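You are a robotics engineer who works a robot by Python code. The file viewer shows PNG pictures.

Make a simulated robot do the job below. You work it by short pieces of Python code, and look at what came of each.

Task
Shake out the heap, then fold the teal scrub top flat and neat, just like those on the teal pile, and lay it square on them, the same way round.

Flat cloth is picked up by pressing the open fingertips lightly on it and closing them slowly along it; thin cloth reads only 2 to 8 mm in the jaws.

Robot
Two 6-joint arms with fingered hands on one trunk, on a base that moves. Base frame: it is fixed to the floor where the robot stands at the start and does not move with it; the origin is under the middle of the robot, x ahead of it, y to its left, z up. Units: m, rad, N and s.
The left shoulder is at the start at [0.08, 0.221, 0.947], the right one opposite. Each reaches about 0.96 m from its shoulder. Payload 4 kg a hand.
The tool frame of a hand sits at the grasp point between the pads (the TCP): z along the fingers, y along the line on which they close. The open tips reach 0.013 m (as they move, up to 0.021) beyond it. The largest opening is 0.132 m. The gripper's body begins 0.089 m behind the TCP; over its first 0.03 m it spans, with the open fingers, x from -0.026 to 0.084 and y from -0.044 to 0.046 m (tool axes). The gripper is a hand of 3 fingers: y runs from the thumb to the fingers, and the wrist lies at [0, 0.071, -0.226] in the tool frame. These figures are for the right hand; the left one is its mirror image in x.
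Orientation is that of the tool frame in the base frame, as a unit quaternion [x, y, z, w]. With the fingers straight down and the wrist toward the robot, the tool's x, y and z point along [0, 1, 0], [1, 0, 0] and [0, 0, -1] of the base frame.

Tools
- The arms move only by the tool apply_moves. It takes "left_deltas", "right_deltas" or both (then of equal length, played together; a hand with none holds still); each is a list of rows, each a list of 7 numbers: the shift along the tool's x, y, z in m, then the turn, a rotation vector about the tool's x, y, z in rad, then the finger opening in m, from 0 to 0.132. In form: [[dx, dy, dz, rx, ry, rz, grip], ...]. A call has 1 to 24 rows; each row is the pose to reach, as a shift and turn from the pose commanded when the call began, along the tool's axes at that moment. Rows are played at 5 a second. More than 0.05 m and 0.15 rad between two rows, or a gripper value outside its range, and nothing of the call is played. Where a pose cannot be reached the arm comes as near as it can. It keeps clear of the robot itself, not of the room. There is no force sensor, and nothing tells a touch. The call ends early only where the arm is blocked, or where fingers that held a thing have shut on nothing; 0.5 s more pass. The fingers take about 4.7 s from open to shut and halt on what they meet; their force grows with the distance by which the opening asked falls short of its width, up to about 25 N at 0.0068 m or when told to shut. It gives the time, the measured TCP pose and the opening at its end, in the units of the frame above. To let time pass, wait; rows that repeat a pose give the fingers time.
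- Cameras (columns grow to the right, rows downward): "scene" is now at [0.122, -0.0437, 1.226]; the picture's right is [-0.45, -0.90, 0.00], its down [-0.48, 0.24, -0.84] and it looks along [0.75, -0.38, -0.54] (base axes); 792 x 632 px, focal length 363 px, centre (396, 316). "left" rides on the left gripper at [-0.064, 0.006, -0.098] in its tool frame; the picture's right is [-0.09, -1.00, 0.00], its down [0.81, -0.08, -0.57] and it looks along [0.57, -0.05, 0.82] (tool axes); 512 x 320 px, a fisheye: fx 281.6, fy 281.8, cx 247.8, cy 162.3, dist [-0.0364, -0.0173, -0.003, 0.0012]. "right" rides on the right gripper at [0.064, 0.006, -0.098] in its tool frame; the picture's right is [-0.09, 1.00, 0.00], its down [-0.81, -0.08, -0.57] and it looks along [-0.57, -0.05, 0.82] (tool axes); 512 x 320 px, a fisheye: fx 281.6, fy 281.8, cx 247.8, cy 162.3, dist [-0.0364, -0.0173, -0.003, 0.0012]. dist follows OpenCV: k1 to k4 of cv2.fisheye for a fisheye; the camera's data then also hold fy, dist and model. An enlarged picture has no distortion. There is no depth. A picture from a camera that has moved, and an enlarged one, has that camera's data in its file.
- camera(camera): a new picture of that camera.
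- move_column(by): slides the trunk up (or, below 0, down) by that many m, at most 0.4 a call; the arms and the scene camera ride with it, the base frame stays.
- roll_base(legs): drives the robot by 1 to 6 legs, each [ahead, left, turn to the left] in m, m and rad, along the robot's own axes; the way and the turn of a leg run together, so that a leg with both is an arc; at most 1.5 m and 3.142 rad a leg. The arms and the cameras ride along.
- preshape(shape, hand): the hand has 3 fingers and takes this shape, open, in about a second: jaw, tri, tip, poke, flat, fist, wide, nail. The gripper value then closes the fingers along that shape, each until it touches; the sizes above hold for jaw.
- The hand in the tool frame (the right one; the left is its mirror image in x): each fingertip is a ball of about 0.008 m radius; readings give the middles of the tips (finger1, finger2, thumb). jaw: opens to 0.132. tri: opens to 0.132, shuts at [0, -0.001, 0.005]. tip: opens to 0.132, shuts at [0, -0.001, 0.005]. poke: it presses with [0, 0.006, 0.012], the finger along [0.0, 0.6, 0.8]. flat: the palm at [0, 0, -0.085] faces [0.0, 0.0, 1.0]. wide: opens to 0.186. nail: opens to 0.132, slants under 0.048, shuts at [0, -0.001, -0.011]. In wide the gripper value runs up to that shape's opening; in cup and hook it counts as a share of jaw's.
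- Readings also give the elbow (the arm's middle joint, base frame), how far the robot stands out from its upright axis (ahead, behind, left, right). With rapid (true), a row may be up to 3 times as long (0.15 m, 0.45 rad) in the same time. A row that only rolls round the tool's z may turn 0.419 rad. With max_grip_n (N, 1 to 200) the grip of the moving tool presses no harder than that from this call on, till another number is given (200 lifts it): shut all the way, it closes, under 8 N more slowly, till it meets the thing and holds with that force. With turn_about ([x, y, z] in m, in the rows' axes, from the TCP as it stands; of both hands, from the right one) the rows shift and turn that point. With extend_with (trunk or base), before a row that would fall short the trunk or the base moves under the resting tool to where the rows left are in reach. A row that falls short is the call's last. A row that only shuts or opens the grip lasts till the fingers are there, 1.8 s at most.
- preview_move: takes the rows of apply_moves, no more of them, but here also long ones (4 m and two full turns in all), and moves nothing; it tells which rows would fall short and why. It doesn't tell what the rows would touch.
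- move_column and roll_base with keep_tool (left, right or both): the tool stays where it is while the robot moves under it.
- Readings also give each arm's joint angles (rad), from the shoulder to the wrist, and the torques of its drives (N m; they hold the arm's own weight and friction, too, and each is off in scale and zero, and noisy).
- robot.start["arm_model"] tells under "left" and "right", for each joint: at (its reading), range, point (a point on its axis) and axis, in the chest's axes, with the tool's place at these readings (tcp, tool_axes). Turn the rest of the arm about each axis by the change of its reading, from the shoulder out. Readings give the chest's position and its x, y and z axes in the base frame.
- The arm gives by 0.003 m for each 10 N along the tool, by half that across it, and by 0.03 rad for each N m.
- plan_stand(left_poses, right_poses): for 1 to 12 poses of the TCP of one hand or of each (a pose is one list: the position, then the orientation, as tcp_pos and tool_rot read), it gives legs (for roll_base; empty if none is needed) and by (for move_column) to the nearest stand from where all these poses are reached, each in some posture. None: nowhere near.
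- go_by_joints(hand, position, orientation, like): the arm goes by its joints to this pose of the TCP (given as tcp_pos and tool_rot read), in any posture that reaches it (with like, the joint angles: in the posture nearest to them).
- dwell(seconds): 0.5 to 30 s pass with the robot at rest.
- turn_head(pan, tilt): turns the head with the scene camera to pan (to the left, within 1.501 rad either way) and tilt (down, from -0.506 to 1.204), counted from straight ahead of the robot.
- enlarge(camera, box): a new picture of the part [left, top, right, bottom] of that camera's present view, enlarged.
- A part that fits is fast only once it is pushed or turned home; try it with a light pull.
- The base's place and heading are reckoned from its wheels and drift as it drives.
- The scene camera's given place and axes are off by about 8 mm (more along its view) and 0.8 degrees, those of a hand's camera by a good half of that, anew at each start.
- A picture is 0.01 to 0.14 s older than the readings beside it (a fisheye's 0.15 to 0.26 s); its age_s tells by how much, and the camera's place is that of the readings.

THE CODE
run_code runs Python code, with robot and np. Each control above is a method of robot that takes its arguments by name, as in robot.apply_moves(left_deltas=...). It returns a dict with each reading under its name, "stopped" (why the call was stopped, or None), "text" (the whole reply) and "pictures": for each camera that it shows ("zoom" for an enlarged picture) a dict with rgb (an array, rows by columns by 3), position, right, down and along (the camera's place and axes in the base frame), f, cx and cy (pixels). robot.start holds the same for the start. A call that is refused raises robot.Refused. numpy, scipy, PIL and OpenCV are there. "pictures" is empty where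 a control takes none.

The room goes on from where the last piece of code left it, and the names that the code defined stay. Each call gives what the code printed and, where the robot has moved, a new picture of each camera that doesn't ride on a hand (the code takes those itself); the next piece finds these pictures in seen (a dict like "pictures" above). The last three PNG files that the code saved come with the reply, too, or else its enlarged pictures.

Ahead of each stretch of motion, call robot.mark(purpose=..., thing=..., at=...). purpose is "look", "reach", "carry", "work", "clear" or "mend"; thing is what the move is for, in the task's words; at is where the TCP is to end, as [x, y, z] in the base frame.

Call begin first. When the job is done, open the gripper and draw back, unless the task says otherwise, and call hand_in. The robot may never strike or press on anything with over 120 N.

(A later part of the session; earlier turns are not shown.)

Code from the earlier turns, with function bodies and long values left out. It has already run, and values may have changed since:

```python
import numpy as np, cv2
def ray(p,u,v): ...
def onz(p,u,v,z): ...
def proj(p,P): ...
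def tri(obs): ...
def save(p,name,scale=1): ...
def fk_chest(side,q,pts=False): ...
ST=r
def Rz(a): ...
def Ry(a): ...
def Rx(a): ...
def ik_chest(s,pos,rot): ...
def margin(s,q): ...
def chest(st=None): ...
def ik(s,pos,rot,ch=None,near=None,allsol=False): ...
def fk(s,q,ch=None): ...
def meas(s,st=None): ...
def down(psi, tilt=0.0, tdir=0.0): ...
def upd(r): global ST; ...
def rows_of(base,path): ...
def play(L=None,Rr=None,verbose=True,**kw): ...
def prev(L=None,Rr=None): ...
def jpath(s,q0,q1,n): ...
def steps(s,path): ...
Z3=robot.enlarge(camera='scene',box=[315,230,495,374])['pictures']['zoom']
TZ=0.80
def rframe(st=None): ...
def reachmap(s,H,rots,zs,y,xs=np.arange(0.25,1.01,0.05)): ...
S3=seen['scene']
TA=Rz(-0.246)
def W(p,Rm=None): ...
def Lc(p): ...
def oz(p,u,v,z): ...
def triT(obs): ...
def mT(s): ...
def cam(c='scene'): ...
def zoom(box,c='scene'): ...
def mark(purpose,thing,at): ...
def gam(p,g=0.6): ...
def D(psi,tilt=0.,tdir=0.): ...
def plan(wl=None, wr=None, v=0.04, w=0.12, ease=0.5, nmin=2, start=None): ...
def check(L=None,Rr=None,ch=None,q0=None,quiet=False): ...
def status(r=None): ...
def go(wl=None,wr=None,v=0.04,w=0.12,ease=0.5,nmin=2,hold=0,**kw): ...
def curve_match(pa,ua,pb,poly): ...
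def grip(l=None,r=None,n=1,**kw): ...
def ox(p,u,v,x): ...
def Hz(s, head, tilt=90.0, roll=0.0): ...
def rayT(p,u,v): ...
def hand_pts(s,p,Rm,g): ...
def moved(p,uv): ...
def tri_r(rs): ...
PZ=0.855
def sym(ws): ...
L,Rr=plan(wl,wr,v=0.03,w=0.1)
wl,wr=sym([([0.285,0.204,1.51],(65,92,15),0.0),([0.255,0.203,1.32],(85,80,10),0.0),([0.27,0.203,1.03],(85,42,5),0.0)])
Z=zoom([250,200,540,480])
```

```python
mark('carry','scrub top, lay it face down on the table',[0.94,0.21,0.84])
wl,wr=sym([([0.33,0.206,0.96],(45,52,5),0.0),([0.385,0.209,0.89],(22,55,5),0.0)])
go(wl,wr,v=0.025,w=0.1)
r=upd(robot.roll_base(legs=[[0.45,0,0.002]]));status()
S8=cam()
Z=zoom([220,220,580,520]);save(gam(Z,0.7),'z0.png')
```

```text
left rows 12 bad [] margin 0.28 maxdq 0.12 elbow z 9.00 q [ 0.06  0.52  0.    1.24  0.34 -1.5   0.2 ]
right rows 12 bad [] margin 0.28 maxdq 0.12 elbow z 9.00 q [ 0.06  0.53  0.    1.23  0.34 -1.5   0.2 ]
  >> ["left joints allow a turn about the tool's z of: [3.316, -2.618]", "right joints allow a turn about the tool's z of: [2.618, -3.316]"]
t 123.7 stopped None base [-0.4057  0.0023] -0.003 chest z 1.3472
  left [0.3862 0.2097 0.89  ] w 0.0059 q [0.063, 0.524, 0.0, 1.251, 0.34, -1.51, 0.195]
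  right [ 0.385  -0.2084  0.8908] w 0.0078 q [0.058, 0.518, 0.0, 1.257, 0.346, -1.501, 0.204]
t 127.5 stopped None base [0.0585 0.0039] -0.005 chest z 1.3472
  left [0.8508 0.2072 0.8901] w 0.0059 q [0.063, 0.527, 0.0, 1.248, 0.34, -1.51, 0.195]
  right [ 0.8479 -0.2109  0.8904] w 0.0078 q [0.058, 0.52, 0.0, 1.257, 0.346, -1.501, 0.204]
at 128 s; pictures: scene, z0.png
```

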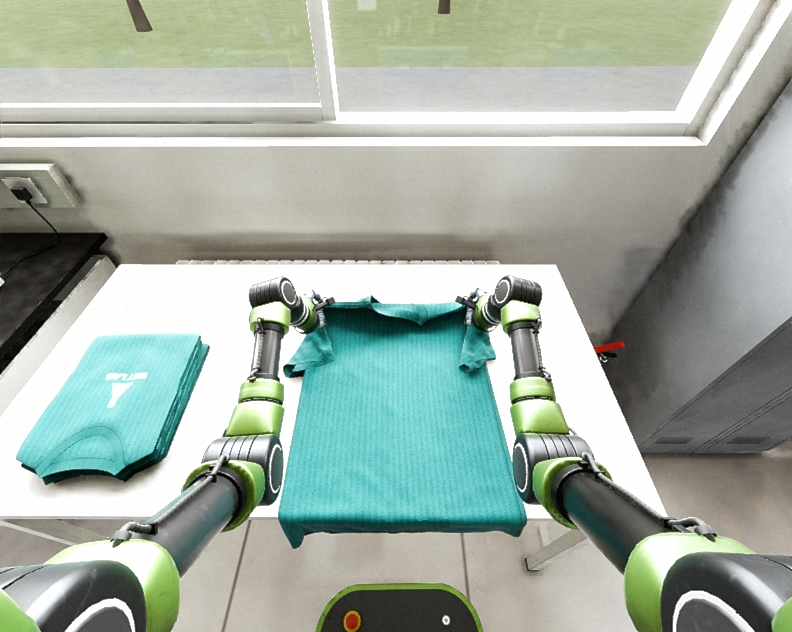

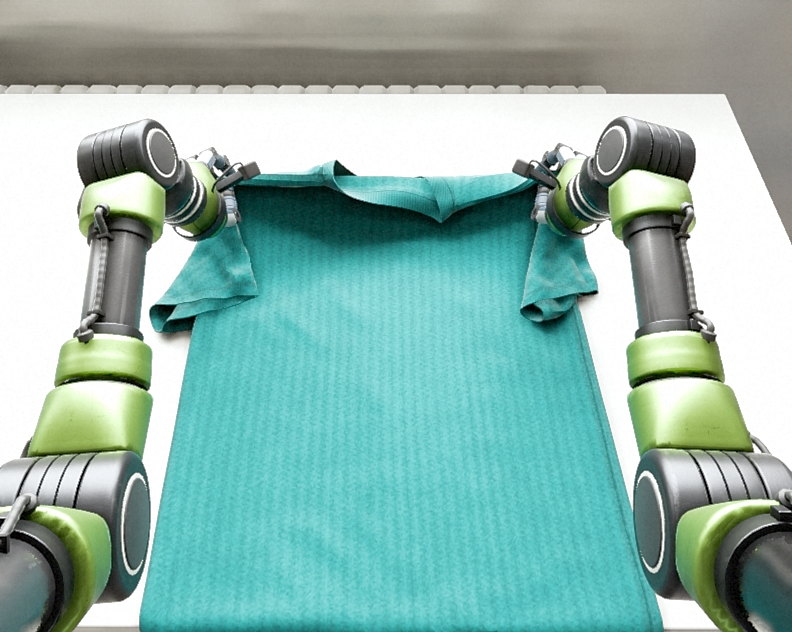

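```python
print([oz(S8,*uv,TZ) for uv in [(118,264),(556,264),(668,518),(0,518),(260,518),(540,518)]])
for uv in [(295,547),(305,531),(400,533),(500,530),(519,538)]:
    print(uv,ox(S8,*uv,0.335),ox(S8,*uv,0.315),ox(S8,*uv,0.30))
print(oz(S8,280,515,0.805),oz(S8,526,515,0.805),oz(S8,302,375,0.805),oz(S8,487,370,0.805))
Z=zoom([260,440,550,580]);save(gam(Z,0.7),'z0.png')
HL=cam('left');save(gam(HL,0.8),'left.png',2)
```

```text
[array([1.117 , 0.9229, 0.8   ]), array([ 1.1059, -0.5417,  0.8   ]), array([ 0.3467, -0.5362,  0.8   ]), array([0.3567, 0.7787, 0.8   ]), array([0.3528, 0.2669, 0.8   ]), array([ 0.3486, -0.2843,  0.8   ])]
(295, 547) [0.335  0.2374 0.5968] [0.315  0.207  0.7258] [0.3    0.1841 0.8226]
(305, 531) [0.335  0.1809 0.7719] [0.315  0.1577 0.8784] [0.3    0.1403 0.9583]
(400, 533) [ 0.335  -0.0089  0.7448] [ 0.315  -0.0077  0.8548] [ 0.3    -0.0068  0.9373]
(500, 530) [ 0.335  -0.2102  0.7654] [ 0.315  -0.1831  0.8727] [ 0.3    -0.1628  0.9532]
(519, 538) [ 0.335  -0.27    0.6814] [ 0.315  -0.2352  0.7995] [ 0.3    -0.2091  0.8881]
[0.3567 0.2272 0.805 ] [ 0.353  -0.2564  0.805 ] [0.6769 0.236  0.805 ] [ 0.6883 -0.2375  0.805 ]
at 129 s; pictures: z0.png, left.png
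```

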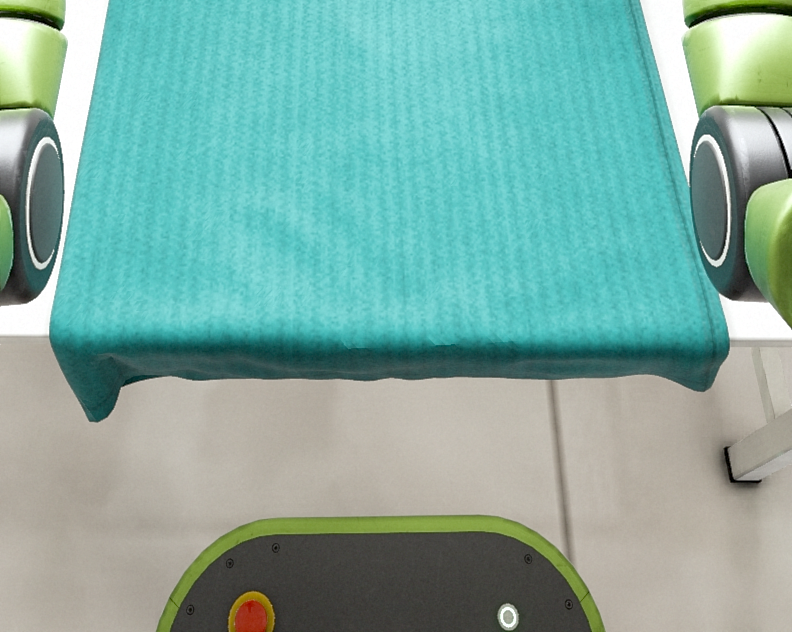

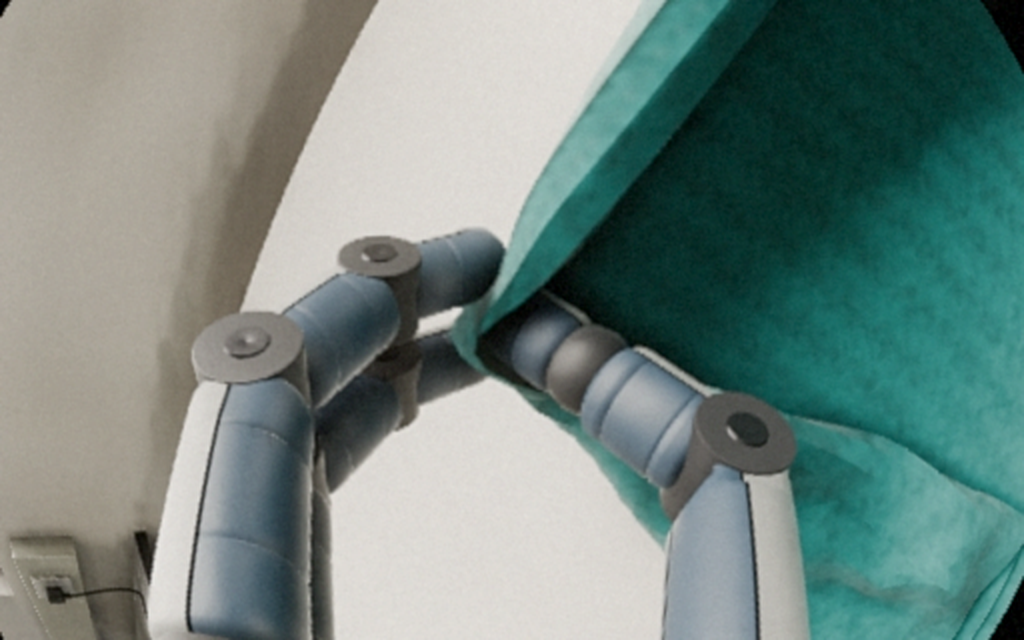

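```python
r=upd(robot.roll_base(legs=[[0.075,0,0.0]]));status()
pl=mT('left')[0];pr=mT('right')[0]
go([([0.945,pl[1]+0.005,0.842],D(20,55,-5))],[([0.945,pr[1]-0.005,0.842],D(-20,55,5))],v=0.015)
S8=cam()
Z=zoom([220,280,580,620]);save(gam(Z,0.7),'z0.png')
for uv in [(396,560),(396,570),(396,580),(396,590)]: print(uv,oz(S8,*uv,0.80))
```

```text
t 130.5 stopped None base [ 0.1306 -0.0022] -0.008 chest z 1.3472
  left [0.9241 0.2061 0.8912] w 0.0059 q [0.063, 0.525, 0.0, 1.25, 0.34, -1.51, 0.197]
  right [ 0.9209 -0.2121  0.8915] w 0.0078 q [0.058, 0.518, 0.0, 1.258, 0.346, -1.501, 0.204]
left rows 4 bad [] margin 0.54 maxdq 0.08 elbow z 1.05 q [ 0.06  0.6   0.    0.97  0.33 -1.32  0.12]
right rows 4 bad [] margin 0.55 maxdq 0.09 elbow z 1.05 q [ 0.06  0.62  0.    0.95  0.33 -1.32  0.1 ]
  >> ["left joints allow a turn about the tool's z of: [3.142, -2.618]", "right joints allow a turn about the tool's z of: [2.618, -3.142]"]
t 132.0 stopped None base [ 0.1306 -0.0022] -0.008 chest z 1.3473
  left [0.9454 0.2112 0.8424] w 0.0059 q [0.063, 0.595, 0.0, 0.995, 0.325, -1.333, 0.119]
  right [ 0.9449 -0.2172  0.8421] w 0.0078 q [0.061, 0.606, 0.0, 0.976, 0.335, -1.328, 0.106]
(396, 560) [ 0.3559 -0.001   0.8   ]
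(396, 570) [ 0.3407 -0.0009  0.8   ]
(396, 580) [ 0.326  -0.0008  0.8   ]
(396, 590) [ 0.3116 -0.0006  0.8   ]
at 132 s; pictures: scene, z0.png
```

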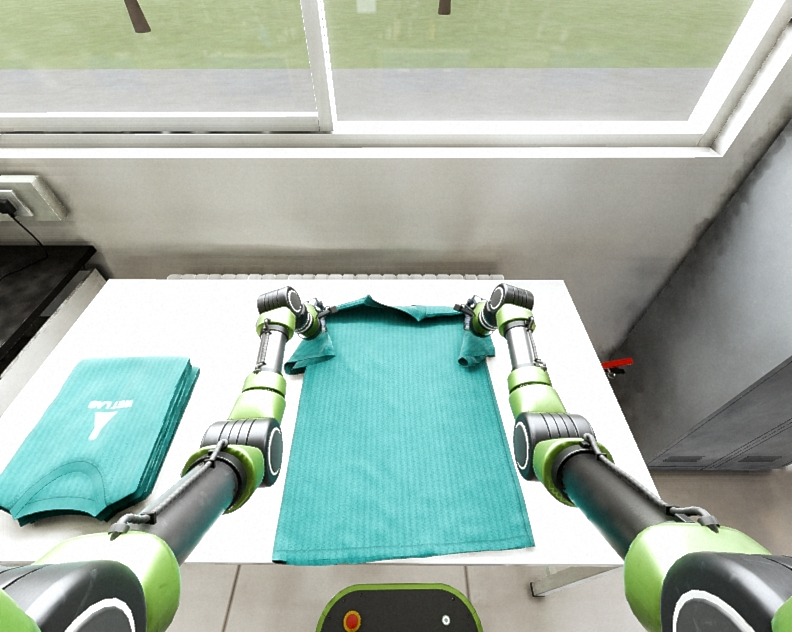

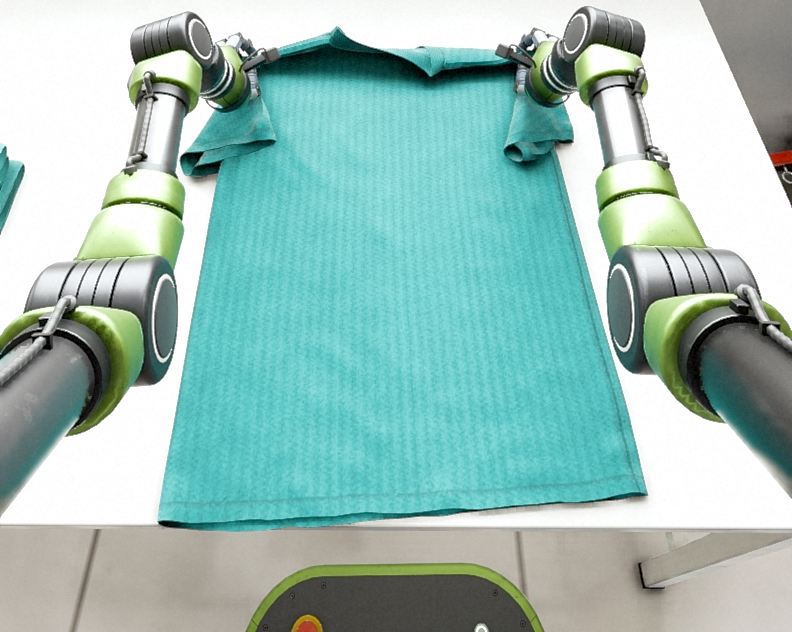

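```python
mark('clear','scrub top',[0.85,0.3,0.98])
grip(l=0.028,r=0.028)
wl,wr=sym([([0.95,0.218,0.865],(20,58,-5),0.045),([0.935,0.25,0.93],(35,58,0),0.05),([0.80,0.33,0.99],(70,50,5),0.05)])
go(wl,wr,v=0.03)
S9=cam()
Z=zoom([230,270,570,590]);save(gam(Z,0.8),'z0.png')
```

```text
t 133.5 stopped None base [ 0.1307 -0.0021] -0.008 chest z 1.3474
  left [0.9471 0.2123 0.8486] w 0.0293 q [0.065, 0.604, 0.0, 0.993, 0.326, -1.337, 0.12]
  right [ 0.9467 -0.2183  0.8481] w 0.0289 q [0.063, 0.614, 0.0, 0.972, 0.335, -1.33, 0.106]
left rows 12 bad [] margin 0.22 maxdq 0.10 elbow z 1.01 q [ 0.42  0.33  0.    1.77  0.92 -1.79  0.86]
right rows 12 bad [] margin 0.22 maxdq 0.10 elbow z 1.01 q [ 0.41  0.34  0.    1.76  0.92 -1.78  0.85]
  >> ["left joints allow a turn about the tool's z of: [0.524, -2.094]", "right joints allow a turn about the tool's z of: [2.094, -0.524]"]
t 136.6 stopped None base [ 0.1306 -0.0022] -0.008 chest z 1.3472
  left [0.7996 0.3285 0.984 ] w 0.0499 q [0.424, 0.321, 0.0, 1.782, 0.92, -1.785, 0.852]
  right [ 0.8    -0.3285  0.9843] w 0.0491 q [0.408, 0.33, 0.0, 1.773, 0.911, -1.784, 0.845]
at 137 s; pictures: scene, z0.png
```

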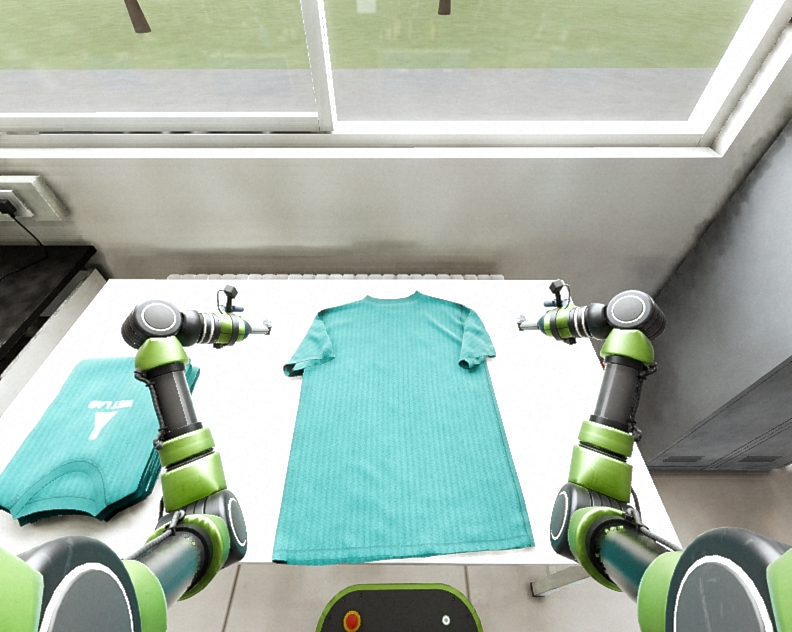

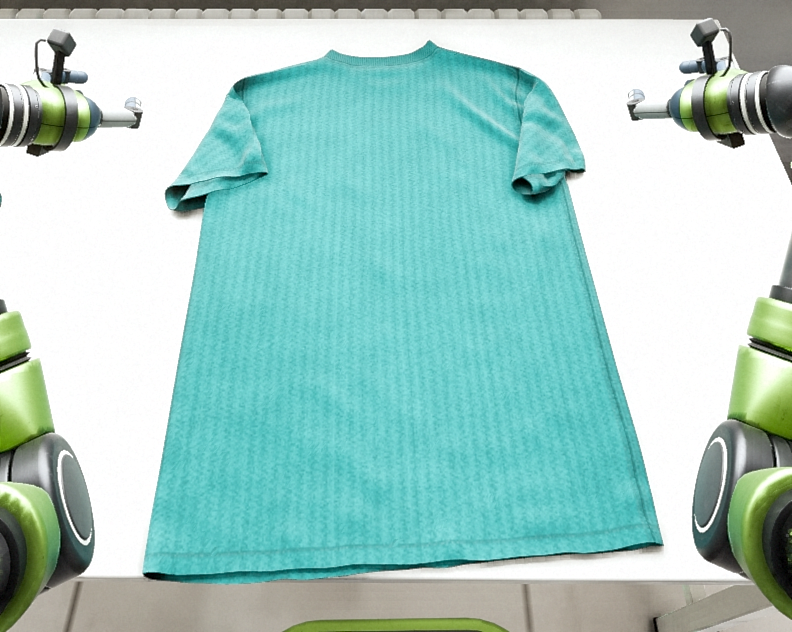

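```python
def ortho(p,x0,x1,y0,y1,z=0.81,res=0.001,grid=0.05,g=0.8):
    xs=np.arange(x1,x0,-res);ys=np.arange(y1,y0,-res)
    Y,X=np.meshgrid(ys,xs);P=np.stack([X.ravel(),Y.ravel(),np.full(X.size,z)],1)
    uv=proj(p,W(P)).reshape(*X.shape,2).astype(np.float32)
    im=cv2.remap(gam(p,g),uv[...,0]-0.5,uv[...,1]-0.5,cv2.INTER_CUBIC);im=np.ascontiguousarray(im)
    if grid:
        for x in np.arange(np.ceil(x0/grid)*grid,x1,grid):
            v=int(round((x1-x)/res));ov=im.copy();cv2.line(ov,(0,v),(im.shape[1],v),(255,0,0),1);im=cv2.addWeighted(ov,0.35,im,0.65,0);cv2.putText(im,'%.2f'%x,(2,v-2),0,0.4,(200,0,0),1)
        for y in np.arange(np.ceil(y0/grid)*grid,y1,grid):
            u=int(round((y1-y)/res));ov=im.copy();cv2.line(ov,(u,0),(u,im.shape[0]),(255,0,0),1);im=cv2.addWeighted(ov,0.35,im,0.65,0);cv2.putText(im,'%.2f'%y,(u+2,12),0,0.4,(200,0,0),1)
    return im
save(ortho(Z,0.3,1.1,-0.42,0.42),'o.png')
ZsL=zoom([275,300,355,385]);save(gam(ZsL,0.9),'z0.png')
ZsR=zoom([435,295,515,380]);save(gam(ZsR,0.9),'z1.png')
```

```text
at 137 s; pictures: o.png, z0.png, z1.png
```

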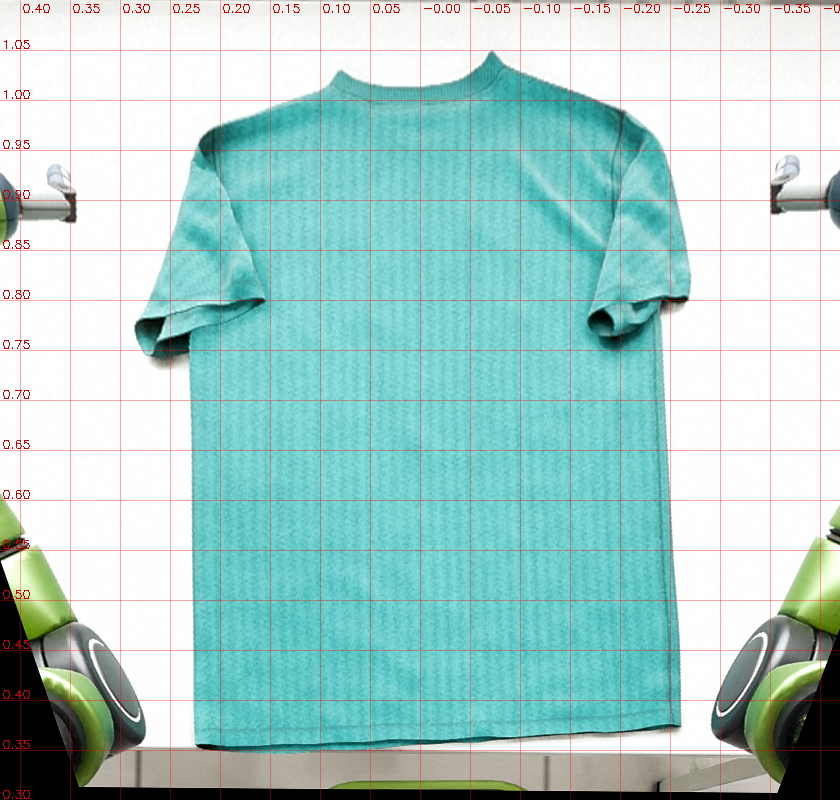

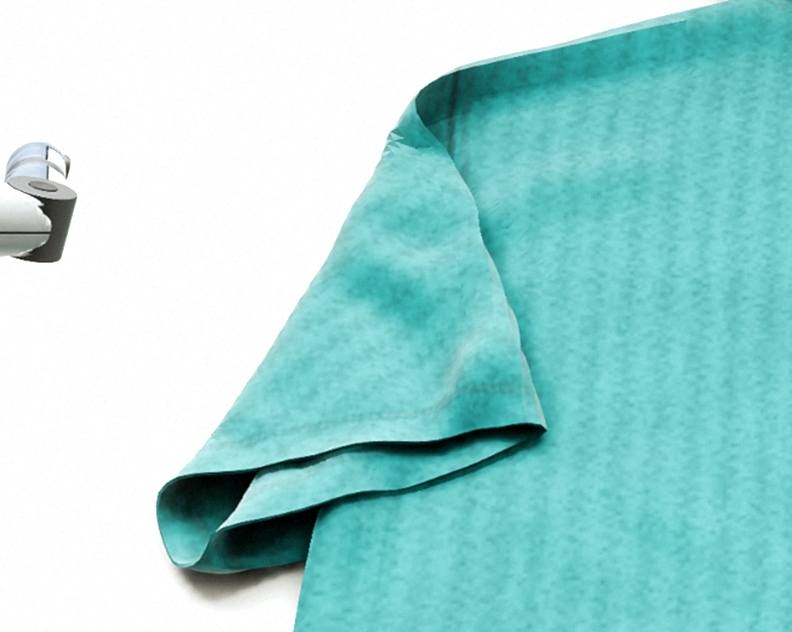

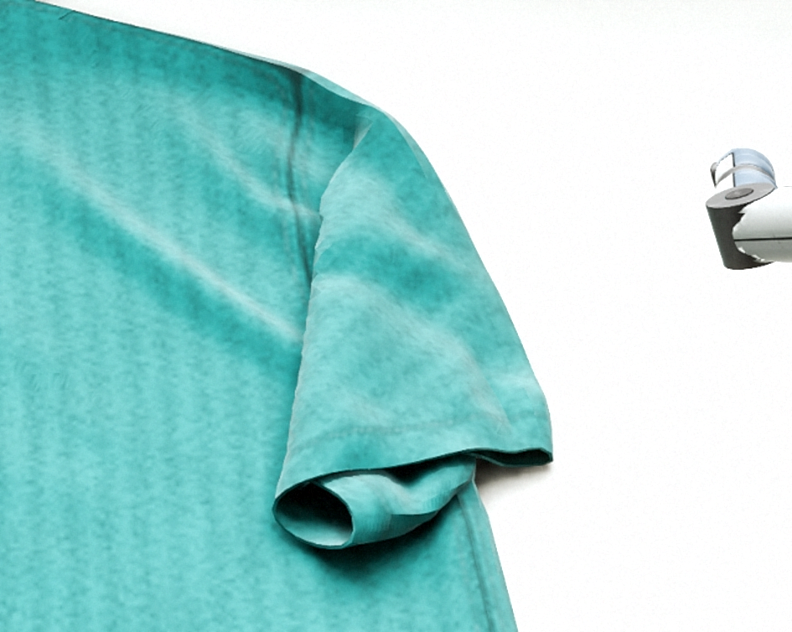

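```python
HL=cam('left');save(gam(HL,0.9),'left.png',2)
HR=cam('right');save(gam(HR,0.8),'right.png',2)
```

```text
at 137 s; pictures: left.png, right.png
```

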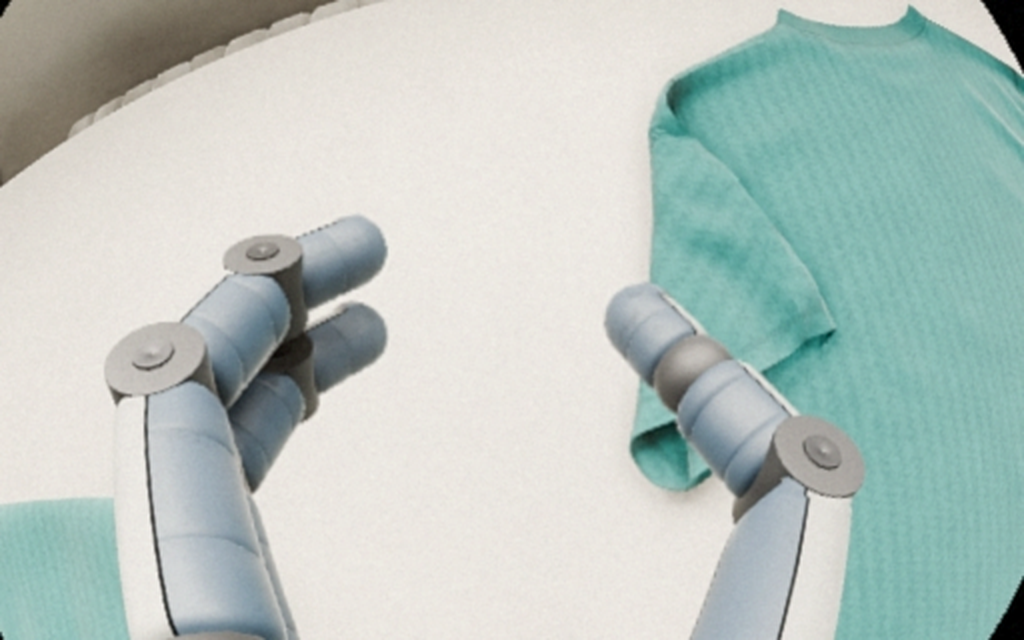

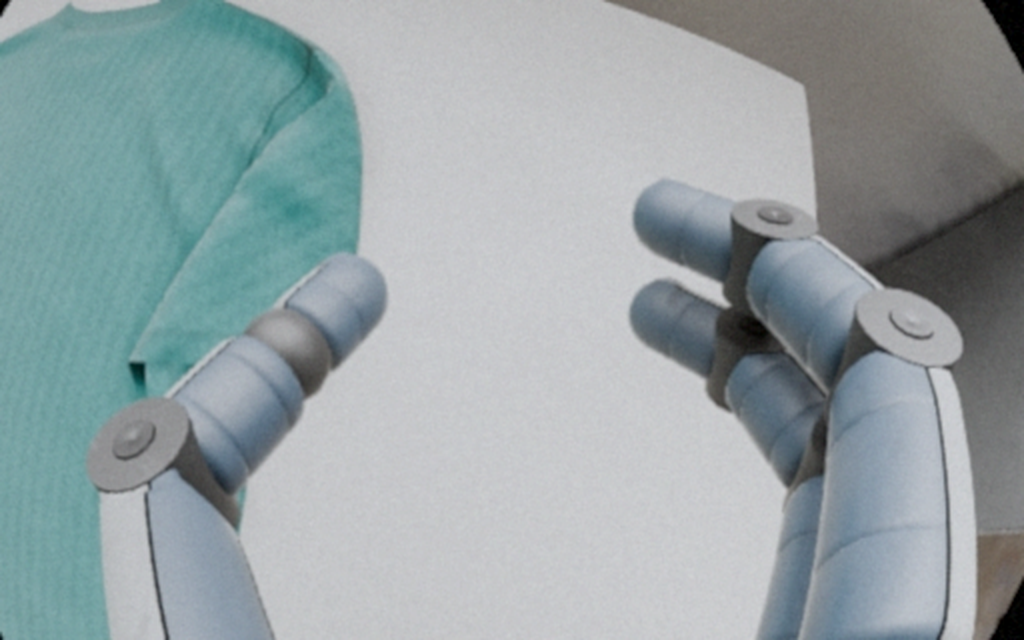

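```python
import itertools,time
def chT(bx,by,hd,H):
    return W([bx,by,H]),TA@Rz(np.radians(hd))
def caps(s,q,ch):
    p,Rm,P=fk(s,q,ch);m=1 if s=='right' else -1
    hb=p+Rm@[0,0,-0.11]
    return [(P[1],P[3],0.06),(P[3],P[5],0.05),(P[3],P[3],0.075),(P[5],P[5],0.065),(P[5],hb,0.045),(hb,p+Rm@[0,0,-0.03],0.05),(p+Rm@[0.064*m,0.006,-0.098],)*2+(0.025,)]
def samp(c):
    out=[]
    for a,b,r in c:
        n=1 if np.allclose(a,b) else 7
        for t in np.linspace(0,1,n): out.append([*(a+(b-a)*t),r])
    return np.array(out)
def clear(qL,qR,ch):
    A=samp(caps('left',qL,ch));B=samp(caps('right',qR,ch))
    d=np.linalg.norm(A[:,None,:3]-B[None,:,:3],axis=2)-A[:,None,3]-B[None,:,3]
    tr=9
    for S in (A[3:],B[3:]):
        l=(S[:,:3]-ch[0])@ch[1]
        dx=np.maximum(np.maximum(l[:,0]-0.10,-0.15-l[:,0]),0);dy=np.maximum(np.abs(l[:,1])-0.13,0)
        tr=min(tr,(np.hypot(dx,dy)-S[:,3]).min())
    return d.min(),tr
def seqik(s,pts,Rm,ch):
    q=np.array([0,0.3,0,1.5,0.8,-1.3,1.3]);out=[]
    for i,p in enumerate(pts):
        q2=ik(s,*W(p,Rm[i] if isinstance(Rm,list) else Rm),ch,near=q)
        if q2 is None or (i and np.abs(q2-q).max()>1.3): return None
        q=q2;out.append(q)
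    return out
def mg(s,qs):
    return min(min(margin(s,q),(q[3]-0.45)*0.7) for q in qs)
folds={'R':dict(near=[(0.345,-0.255,0.81),(0.345,-0.255,0.81),(0.345,-0.155,0.90),(0.345,-0.06,0.83)],far=[(0.755,-0.262,0.81),(0.83,-0.365,0.82),(0.83,-0.135,0.98),(0.83,0.09,0.84)]),
       'L':dict(near=[(0.37,0.22,0.81),(0.37,0.22,0.81),(0.37,0.12,0.90),(0.37,0.025,0.83)],far=[(0.755,0.165,0.82),(0.82,0.37,0.82),(0.82,0.135,0.98),(0.82,-0.10,0.84)])}
t0=time.time();res=[]
for farh in ('left','right'):
  nh='right' if farh=='left' else 'left';sf=1 if farh=='left' else -1
  for bx,by,hd in itertools.product((0.08,0.13),(-0.35,-0.25,-0.15,-0.05),(0,15,30)):
    hd=-sf*hd;ch=chT(bx,by,hd,1.347);f=folds['R'];best={}
    for s,pts,key in ((farh,f['far'],'far'),(nh,f['near'],'near')):
        sg=1 if s=='left' else -1;b=None
        for psi,t in itertools.product((90,110),(0,20,35)):
            qs=seqik(s,pts,D(sg*psi,t,0),ch)
            if qs and (b is None or mg(s,qs)-0.002*t>b[0]): b=(mg(s,qs)-0.002*t,psi,t,qs)
        best[s]=b
    if all(best.values()):
        c=np.array([clear(a,b,ch) for a,b in zip(best['left'][3],best['right'][3])]).min(0)
        res.append((min(best['left'][0],best['right'][0]),farh,bx,by,hd,best[farh][:3],best[nh][:3],c))
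for r_ in sorted(res,key=lambda a:-a[0]): print(r_[1:5],'far %.2f %d %d'%r_[5],'near %.2f %d %d'%r_[6],r_[7])
print(time.time()-t0)
```

```text
('right', 0.08, -0.05, 15) far 0.45 110 35 near 0.43 90 0 [-0.0491 -0.0638]
('left', 0.08, -0.25, -15) far 0.45 110 35 near 0.42 90 0 [-0.0274 -0.0644]
('right', 0.08, -0.05, 30) far 0.55 110 35 near 0.41 90 0 [-0.0795 -0.0729]
('left', 0.13, -0.25, -30) far 0.39 110 35 near 0.41 90 0 [-0.0516 -0.075 ]
('left', 0.08, -0.25, -30) far 0.52 110 35 near 0.39 90 0 [-0.0517 -0.0718]
('right', 0.13, -0.05, 30) far 0.39 110 35 near 0.39 90 0 [-0.089 -0.075]
('left', 0.08, -0.35, -30) far 0.41 110 35 near 0.38 90 0 [-0.0836 -0.075 ]
('left', 0.13, -0.25, -15) far 0.54 110 35 near 0.36 90 0 [-0.0392 -0.0501]
('right', 0.13, -0.05, 15) far 0.54 110 35 near 0.36 90 0 [-0.058  -0.0589]
('left', 0.08, -0.35, -15) far 0.36 110 35 near 0.38 90 0 [-0.0853 -0.0573]
('left', 0.08, -0.15, -30) far 0.47 110 35 near 0.34 110 0 [-0.0144 -0.0401]
('right', 0.08, -0.15, 30) far 0.47 110 35 near 0.34 110 0 [-0.0248 -0.041 ]
('right', 0.13, -0.15, 30) far 0.46 110 20 near 0.31 90 0 [-0.0477 -0.0432]
('left', 0.13, -0.15, -30) far 0.43 110 20 near 0.30 90 0 [ 0.0042 -0.0359]
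('left', 0.13, -0.35, -30) far 0.35 110 35 near 0.30 90 0 [-0.0801 -0.075 ]
('left', 0.13, -0.35, -15) far 0.45 110 35 near 0.29 90 0 [-0.0811 -0.0742]
('right', 0.13, -0.05, 0) far 0.38 110 35 near 0.24 90 0 [-0.032  -0.0365]
('left', 0.13, -0.25, 0) far 0.38 110 35 near 0.24 90 0 [-0.0099 -0.0354]
('left', 0.08, -0.15, -15) far 0.23 110 35 near 0.28 90 0 [ 0.0227 -0.0203]
('left', 0.08, -0.05, -30) far 0.21 110 35 near 0.27 110 0 [ 0.0531 -0.019 ]
('right', 0.08, -0.15, 15) far 0.21 110 35 near 0.29 90 0 [ 0.0047 -0.0254]
('left', 0.08, -0.35, 0) far 0.21 110 35 near 0.30 110 35 [-0.0246 -0.075 ]
('right', 0.13, -0.15, 15) far 0.39 110 35 near 0.19 90 0 [-0.0028 -0.033 ]
('left', 0.08, -0.25, 0) far 0.18 110 35 near 0.32 90 0 [-0.0114 -0.0305]
('right', 0.08, -0.05, 0) far 0.18 110 35 near 0.33 90 0 [-0.0319 -0.0381]
('left', 0.13, -0.35, 0) far 0.40 110 35 near 0.18 110 35 [-0.0304 -0.075 ]
('right', 0.08, -0.25, 30) far 0.18 110 35 near 0.28 110 0 [ 0.0382 -0.0208]
('left', 0.13, -0.15, -15) far 0.40 110 35 near 0.18 90 0 [ 0.0092 -0.0338]
('right', 0.13, -0.25, 30) far 0.34 90 35 near 0.16 110 0 [ 0.0374 -0.0232]
('left', 0.13, -0.05, -30) far 0.37 110 35 near 0.15 110 0 [ 0.0461 -0.0215]
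('right', 0.13, -0.15, 0) far 0.08 110 35 near 0.08 90 0 [ 0.0181 -0.015 ]
('left', 0.13, -0.15, 0) far 0.11 110 35 near 0.06 90 0 [ 0.0407 -0.0179]
('left', 0.13, -0.05, -15) far 0.05 110 35 near 0.08 90 0 [ 0.0847 -0.0121]
('right', 0.13, -0.25, 15) far -0.02 110 35 near 0.08 90 0 [ 0.0623 -0.0163]
0.3761720657348633
at 137 s; pictures: none, as the robot has not moved
```

```python
def search(f,Hs=(1.347,),bxs=(0.05,0.11,0.17),bys=np.arange(-0.45,0.46,0.05),hds=(0,15,30,45,60),top=12,farhs=('left','right')):
  res=[]
  for farh in farhs:
    nh='right' if farh=='left' else 'left';sf=1 if farh=='left' else -1
    for H,bx,by,hd in itertools.product(Hs,bxs,bys,hds):
        if np.hypot(bx-0.37,by+0.49)<0.40: continue
        hd=-sf*hd;ch=chT(bx,by,hd,H);opts={}
        for s,pts,oo in ((farh,f['far'],[(90,20),(90,35),(110,20),(110,35),(75,35)]),(nh,f['near'],[(90,0),(110,0),(75,0),(90,20),(110,20)])):
            sg=1 if s=='left' else -1;opts[s]=[]
            for psi,t in oo:
                qs=seqik(s,pts,D(sg*psi,t,0),ch)
                if qs: opts[s].append((mg(s,qs),psi,t,qs))
            opts[s]=sorted(opts[s],key=lambda a:-a[0]+0.002*a[2])[:2]
            if not opts[s]: break
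        if len(opts)<2 or not all(opts.values()): continue
        best=None
        for a,b in itertools.product(opts['left'],opts['right']):
            c=np.array([clear(x,y,ch) for x,y in zip(a[3],b[3])]).min(0)
            sc=min(a[0],b[0],c[0]*6,(c[1]+0.03)*6)
            if best is None or sc>best[0]: best=(sc,farh,H,bx,round(by,2),hd,'L %.2f %d %d'%a[:3],'R %.2f %d %d'%b[:3],c)
        res.append(best)
  for r_ in sorted(res,key=lambda a:-a[0])[:top]: print('%.2f'%r_[0],*r_[1:])
t0=time.time()
search(folds['R'],Hs=(1.347,1.42),top=20);print()
search(folds['L'],Hs=(1.347,1.42),top=20);print(time.time()-t0)
```

```text
0.17 left 1.347 0.11 0.15 -60 L 0.19 90 35 R 0.17 110 20 [0.1349 0.0034]
0.15 left 1.347 0.17 0.1 -60 L 0.43 75 35 R 0.16 110 20 [ 0.0925 -0.0047]
0.15 left 1.347 0.11 0.1 -60 L 0.40 90 35 R 0.25 110 20 [ 0.0896 -0.0048]
0.14 left 1.347 0.11 -0.0 -30 L 0.20 110 35 R 0.18 110 0 [ 0.0912 -0.0061]
0.14 left 1.42 0.11 0.1 -60 L 0.14 90 35 R 0.39 110 20 [ 0.1127 -0.0032]
0.13 left 1.347 0.17 0.1 -45 L 0.29 90 35 R 0.13 110 20 [0.1472 0.0046]
0.13 left 1.347 0.11 0.05 -45 L 0.31 90 35 R 0.21 110 20 [ 0.0976 -0.0091]
0.12 left 1.42 0.17 0.1 -60 L 0.33 75 35 R 0.30 110 20 [ 0.1146 -0.01  ]
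0.12 left 1.42 0.17 0.05 -45 L 0.25 90 35 R 0.28 110 20 [ 0.1187 -0.0104]
0.10 left 1.347 0.05 -0.05 -30 L 0.15 110 35 R 0.30 110 0 [ 0.0578 -0.0134]
0.10 left 1.42 0.05 0.05 -60 L 0.11 110 35 R 0.54 110 20 [ 0.0785 -0.0134]
0.10 left 1.347 0.11 0.05 -60 L 0.50 90 35 R 0.34 110 20 [ 0.0481 -0.0135]
0.10 left 1.347 0.05 0.05 -60 L 0.39 110 35 R 0.39 110 20 [ 0.0473 -0.0139]
0.10 left 1.347 0.05 0.1 -60 L 0.21 110 35 R 0.31 110 20 [ 0.0868 -0.0141]
0.09 left 1.42 0.11 0.05 -60 L 0.34 90 35 R 0.47 110 20 [ 0.0758 -0.0147]
0.09 left 1.347 0.17 0.05 -45 L 0.47 90 35 R 0.09 110 20 [ 0.096  -0.0102]
0.09 left 1.347 0.17 0.15 -60 L 0.37 90 35 R 0.09 110 20 [ 0.1411 -0.0153]
0.09 left 1.347 0.17 0.05 -60 L 0.35 110 20 R 0.21 110 20 [ 0.0578 -0.0157]
0.08 left 1.42 0.11 -0.05 -30 L 0.10 110 35 R 0.37 110 0 [ 0.0769 -0.0159]
0.08 left 1.42 0.17 0.05 -60 L 0.48 75 35 R 0.39 110 20 [ 0.0741 -0.016 ]

0.16 left 1.347 0.11 0.4 -60 L 0.35 90 35 R 0.23 110 20 [ 0.0978 -0.0037]
0.16 left 1.42 0.17 0.35 -45 L 0.16 110 20 R 0.18 110 0 [0.1219 0.0001]
0.15 right 1.347 0.11 -0.15 60 L 0.25 110 20 R 0.21 90 35 [ 0.0967 -0.0049]
0.15 left 1.347 0.11 0.35 -45 L 0.26 90 35 R 0.28 110 20 [ 0.0955 -0.005 ]
0.14 left 1.347 0.17 0.35 -45 L 0.41 75 35 R 0.15 110 20 [ 0.1165 -0.0069]
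0.14 left 1.347 0.11 0.2 -15 L 0.23 110 35 R 0.14 110 0 [ 0.0241 -0.0074]
0.13 left 1.347 0.11 0.3 -45 L 0.44 90 35 R 0.15 110 0 [ 0.0504 -0.0077]
0.13 left 1.42 0.11 0.3 -45 L 0.23 90 35 R 0.32 110 0 [ 0.0763 -0.0083]
0.13 left 1.347 0.11 0.3 -30 L 0.13 110 35 R 0.15 110 0 [ 0.0578 -0.0008]
0.13 right 1.347 0.17 -0.1 45 L 0.14 110 20 R 0.30 90 35 [ 0.1086 -0.009 ]
0.12 left 1.347 0.05 0.3 -45 L 0.27 110 35 R 0.22 90 20 [ 0.0476 -0.0093]
0.11 right 1.347 0.17 -0.05 45 L 0.16 110 0 R 0.45 90 35 [ 0.0538 -0.0113]
0.11 left 1.347 0.17 0.3 -45 L 0.42 90 35 R 0.11 110 0 [ 0.0614 -0.0114]
0.11 left 1.347 0.05 0.4 -60 L 0.15 110 35 R 0.30 110 20 [ 0.0723 -0.0119]
0.11 left 1.347 0.17 0.4 -45 L 0.21 90 35 R 0.11 110 20 [0.1391 0.0004]
0.11 left 1.347 0.17 0.3 -30 L 0.34 90 35 R 0.11 110 0 [ 0.0841 -0.0046]
0.10 right 1.347 0.11 -0.05 45 L 0.22 90 20 R 0.33 90 35 [ 0.0583 -0.0127]
0.10 left 1.347 0.05 0.25 -30 L 0.10 110 35 R 0.26 110 0 [ 0.0262 -0.0104]
0.10 left 1.42 0.17 0.3 -45 L 0.40 90 35 R 0.27 110 0 [ 0.0919 -0.0127]
0.10 right 1.347 0.17 -0.05 30 L 0.10 110 0 R 0.19 90 35 [ 0.1053 -0.0075]
15.10384488105774
at 137 s; pictures: none, as the robot has not moved
```

```python
print('corner',triT([(HR,803/2,85/2),(S9,564.5,280)]))
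Zt=zoom([270,280,520,400])
print('L tip',triT([(HL,836/2,331/2),(ZsL,546,430)]))
print('neckL',triT([(HL,780/2,10/2),(Z,330,50)]))
print('neckR',triT([(HL,911/2,5/2),(Z,429,41)]))
print('R arm seam',triT([(HR,312/2,46/2),(ZsR,299,70)]))
ch=chest()
for psi,t in ((90,0),(100,0),(110,0),(90,15),(100,15),(110,15)):
    for x in (0.39,0.34):
        qL=ik('left',*W([x,0.21,0.812],D(psi,t)),near=np.array(ST['left_joint angles']));qR=ik('right',*W([x+0.01,-0.24,0.812],D(-psi,t)),near=np.array(ST['right_joint angles']))
        print(psi,t,x,qL,qR,clear(qL,qR,ch) if qL is not None and qR is not None else None)
```

```text
corner (array([ 0.9631, -0.4564,  0.9327]), array([0.0013, 0.0013]))
L tip (array([0.7973, 0.1551, 0.8125]), array([0.0013, 0.0013]))
neckL (array([1.0318, 0.0827, 0.8117]), array([0.0028, 0.0028]))
neckR (array([ 1.035 , -0.0694,  0.8258]), array([0.0022, 0.0022]))
R arm seam (array([ 0.9766, -0.1971,  0.8344]), array([0.0074, 0.0074]))
90 0 0.39 [ 0.333  -0.5334  0.      2.3089  0.7139 -1.9347  1.4526] None None
90 0 0.34 [ 0.4483 -0.6788  0.      2.3773  0.6798 -1.9487  1.306 ] None None
100 0 0.39 [ 0.3498 -0.5701  0.      2.3281  0.717  -1.8199  1.5631] [ 0.4604 -0.4962  0.      2.2875  0.7205 -1.9252  1.4904] (np.float64(0.1703066257782142), np.float64(-0.048687623272950106))
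100 0 0.34 [ 0.4818 -0.7157  0.      2.3915  0.6955 -1.8423  1.4052] [ 0.6064 -0.6288  0.      2.3553  0.688  -1.9688  1.3278] (np.float64(0.08616411479331622), np.float64(-0.075))
110 0 0.39 [ 0.356  -0.6083  0.      2.3467  0.709  -1.6966  1.6777] [ 0.474  -0.5328  0.      2.3079  0.7199 -1.8092  1.6031] (np.float64(0.15760817002425753), np.float64(-0.05620219965660091))
110 0 0.34 [ 0.5043 -0.7548  0.      2.4052  0.7035 -1.7255  1.5072] [ 0.636  -0.6653  0.      2.371   0.7022 -1.8611  1.4309] (np.float64(0.06538716199626977), np.float64(-0.075))
90 15 0.39 [ 0.4755 -0.7028  0.      2.3643  0.7435 -1.7515  1.1102] [ 0.5976 -0.6178  0.      2.3279  0.7426 -1.8786  1.0419] (np.float64(0.0923218853040468), np.float64(-0.075))
90 15 0.34 [ 0.7291 -0.8371  0.      2.4073  0.6959 -1.8509  0.853 ] [ 0.8348 -0.7368  0.      2.3759  0.6827 -1.9799  0.802 ] (np.float64(-0.03377654317928318), np.float64(-0.075))
100 15 0.39 [ 0.5119 -0.7373  0.      2.3677  0.7857 -1.6511  1.2014] [ 0.6371 -0.6498  0.      2.3329  0.7887 -1.7863  1.1406] (np.float64(0.06883392980179188), np.float64(-0.075))
100 15 0.34 [ 0.8163 -0.8659  0.      2.4051  0.7459 -1.7979  0.9161] [ 0.9071 -0.7631  0.      2.3755  0.7383 -1.9225  0.8875] (np.float64(-0.06830371210538458), np.float64(-0.075))
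110 15 0.39 [ 0.5372 -0.7734  0.      2.3707  0.8215 -1.5396  1.2943] [ 0.6687 -0.6842  0.      2.3381  0.8272 -1.6845  1.2376] (np.float64(0.04757338705946021), np.float64(-0.075))
110 15 0.34 [ 0.9028 -0.8964  0.      2.4028  0.7917 -1.743   0.9761] [ 0.9764 -0.792   0.      2.3755  0.788  -1.8594  0.9695] (np.float64(-0.09786325615916733), np.float64(-0.075))
at 137 s; pictures: 144_zoom.png
```

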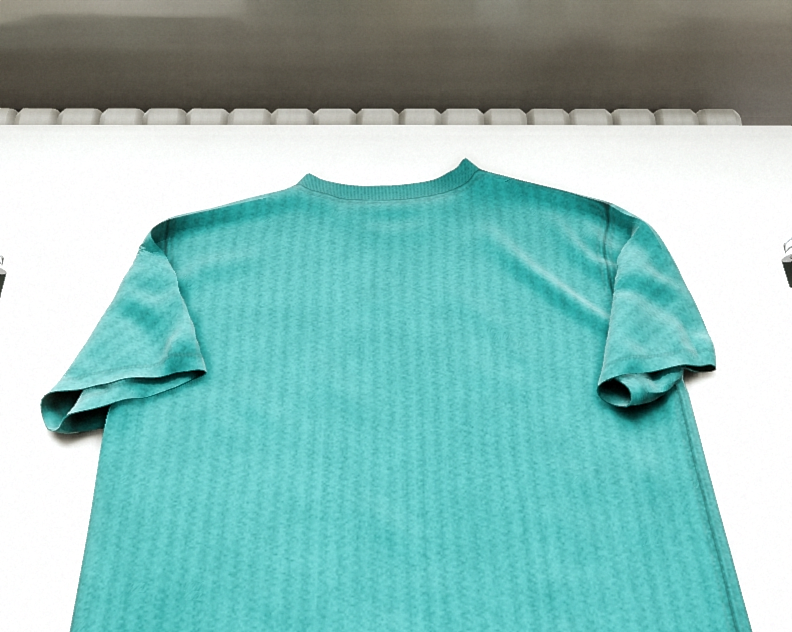

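```python
def pv(L=None,Rr=None):
    a={}
    for s,ws in (('left',L),('right',Rr)):
        if ws is not None: a[s+'_deltas']=rows_of(meas(s),[(*W(p,Rm),0.04) for p,Rm in ws])
    print(robot.preview_move(**a)['text'].split('\n')[:-2])
for x in (0.39,0.36,0.33):
    pv([([0.6,0.25,0.9],D(100,20)),([0.45,0.22,0.84],D(102,5)),([x,0.21,0.812],D(102,0))],[([0.6,-0.26,0.9],D(-100,20)),([0.45,-0.24,0.84],D(-102,5)),([x+0.01,-0.24,0.812],D(-102,0))])
    q=ik('left',*W([x,0.21,0.812],D(102,0)),near=np.array(ST['left_joint angles']));print(x,Lc(fk('left',q)[2][3])-[0.13,0,0])
```

```text
["left hand would fall short: row 2, 3 (row 2: the arm would meet the robot's body; short by 0.022 m and 0.035 rad; no clear posture reaches the last pose from here; it does with the base 0.071 m ahead and 0.071 to the left; it does with the tool turned by [0.192, 0.175, 0.0] rad about the base axes; with extend_with the robot looks for a place from which the rows are in reach)", "right hand would fall short: row 3 (row 3: the arm would meet the robot's body; short by 0.059 m and 0.105 rad; the last pose is in reach with the trunk moved by 0.2 m; with extend_with the robot looks for a place from which the rows are in reach)"]
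0.39 [-0.0776  0.1626  1.0124]
["left hand would fall short: row 2, 3 (row 2: the arm would meet the robot's body; short by 0.022 m and 0.035 rad; no clear posture reaches the last pose from here; it does with the base 0.071 m ahead and 0.071 to the left; it does with the tool turned by [0.192, 0.175, 0.0] rad about the base axes; with extend_with the robot looks for a place from which the rows are in reach)", "right hand would fall short: row 3 (row 3: the arm would meet the robot's body; short by 0.086 m and 0.105 rad; no clear posture reaches the last pose from here; it does with the base -0.1 m ahead and 0.0 to the left; it does with the tool turned by [-0.227, 0.122, 0.0] rad about the base axes; with extend_with the robot looks for a place from which the rows are in reach)"]
0.36 [-0.0993  0.1396  1.0288]
["left hand would fall short: row 2, 3 (row 2: the arm would meet the robot's body; short by 0.022 m and 0.035 rad; no clear posture reaches the last pose from here; it does with the base 0.071 m ahead and 0.071 to the left; it does with the tool turned by [0.192, 0.175, 0.0] rad about the base axes; with extend_with the robot looks for a place from which the rows are in reach)", "right hand would fall short: row 3 (row 3: the arm would meet the robot's body; short by 0.115 m and 0.087 rad; no clear posture reaches the last pose from here; it does with the base -0.1 m ahead and 0.0 to the left; it does with the tool turned by [-0.489, -0.175, 0.0] rad about the base axes; with extend_with the robot looks for a place from which the rows are in reach)"]
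0.33 [-0.113   0.1076  1.0474]
at 137 s; pictures: scene
```

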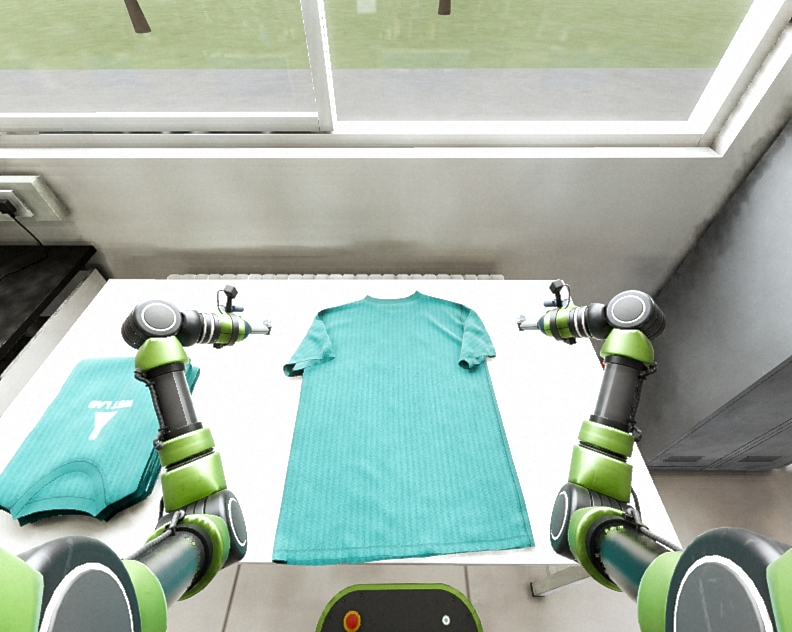

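```python
def pvq(s,q):
    q0=np.array(ST[s+'_joint angles']);rows=[]
    for t in (0.25,0.5,0.75,1):
        p,Rm,_=fk(s,q0+(np.array(q)-q0)*t);rows.append((p,Rm,0.04))
    t=robot.preview_move(**{s+'_deltas':rows_of(meas(s),rows)})['text'].split('\n')[0]
    return '.' if t.startswith('every') else ('B' if "meet the robot" in t else '?')
q1s=(-1.0,-0.8,-0.6,-0.4,-0.2,0,0.2,0.4,0.6,0.8,1.1)
print('      ',q1s)
for q2 in (0.2,0.0,-0.15,-0.3,-0.4,-0.5,-0.6):
    print('%5.2f'%q2,'  '.join(pvq('right',[a,q2,0,1.9,0.6,-1.4,1.5]) for a in q1s))
```

```text
(-1.0, -0.8, -0.6, -0.4, -0.2, 0, 0.2, 0.4, 0.6, 0.8, 1.1)
 0.20 ?  .  .  .  .  .  .  .  .  .  .
 0.00 .  .  .  .  .  .  .  .  .  .  .
-0.15 .  .  .  .  .  .  .  .  .  .  .
-0.30 .  .  .  .  .  .  .  .  .  .  .
-0.40 .  .  .  .  .  .  .  .  .  .  .
-0.50 .  .  .  .  .  .  .  B  B  B  .
-0.60 .  .  .  .  .  .  .  B  B  B  B
at 137 s; pictures: scene
```

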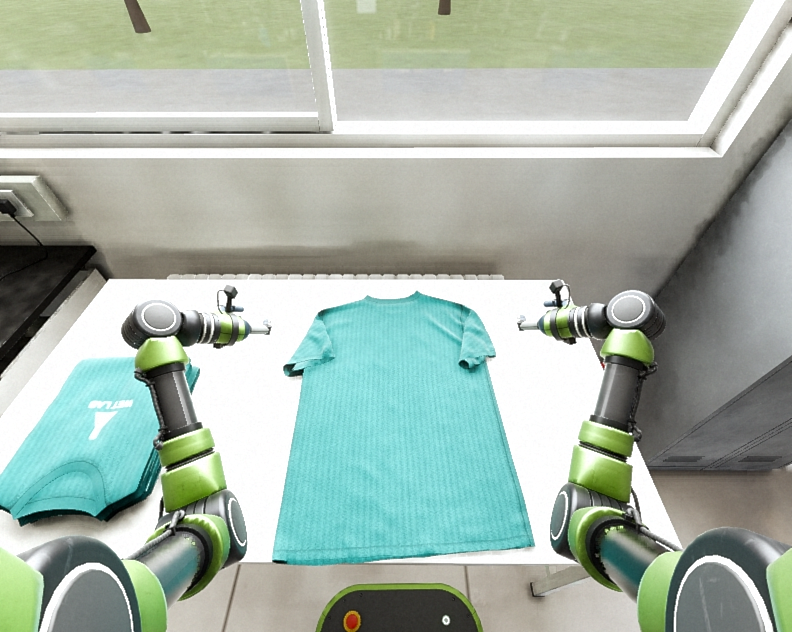

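```python
mark('reach','sleeve tips of the scrub top',[0.815,0.168,0.825])
RL=D(108,22,30);RR=D(-92,18,0)
wl=[([0.80,0.175,0.885],RL,0.034)]
wr=[([0.805,-0.27,0.885],RR,0.028)]
go(wl,wr,v=0.03)
HL2=cam('left');save(gam(HL2,0.9),'left.png',2)
HR2=cam('right');save(gam(HR2,0.8),'right.png',2)
```

```text
left rows 8 bad [] margin 0.27 maxdq 0.16 elbow z 1.00 q [-0.04  0.33  0.    1.63  0.47 -1.41  1.85]
right rows 8 bad [] margin 0.23 maxdq 0.09 elbow z 1.01 q [ 0.22  0.45  0.    1.44  0.76 -1.69  1.44]
  >> ["left joints allow a turn about the tool's z of: [1.047, -1.047]", "right joints allow a turn about the tool's z of: [1.396, -0.524]"]
t 138.7 stopped None base [ 0.1306 -0.0022] -0.008 chest z 1.3472
  left [0.7995 0.1745 0.8843] w 0.0343 q [-0.038, 0.326, 0.0, 1.639, 0.463, -1.422, 1.857]
  right [ 0.804  -0.2706  0.8854] w 0.0277 q [0.223, 0.445, 0.0, 1.457, 0.764, -1.707, 1.449]
at 139 s; pictures: scene, left.png, right.png
```

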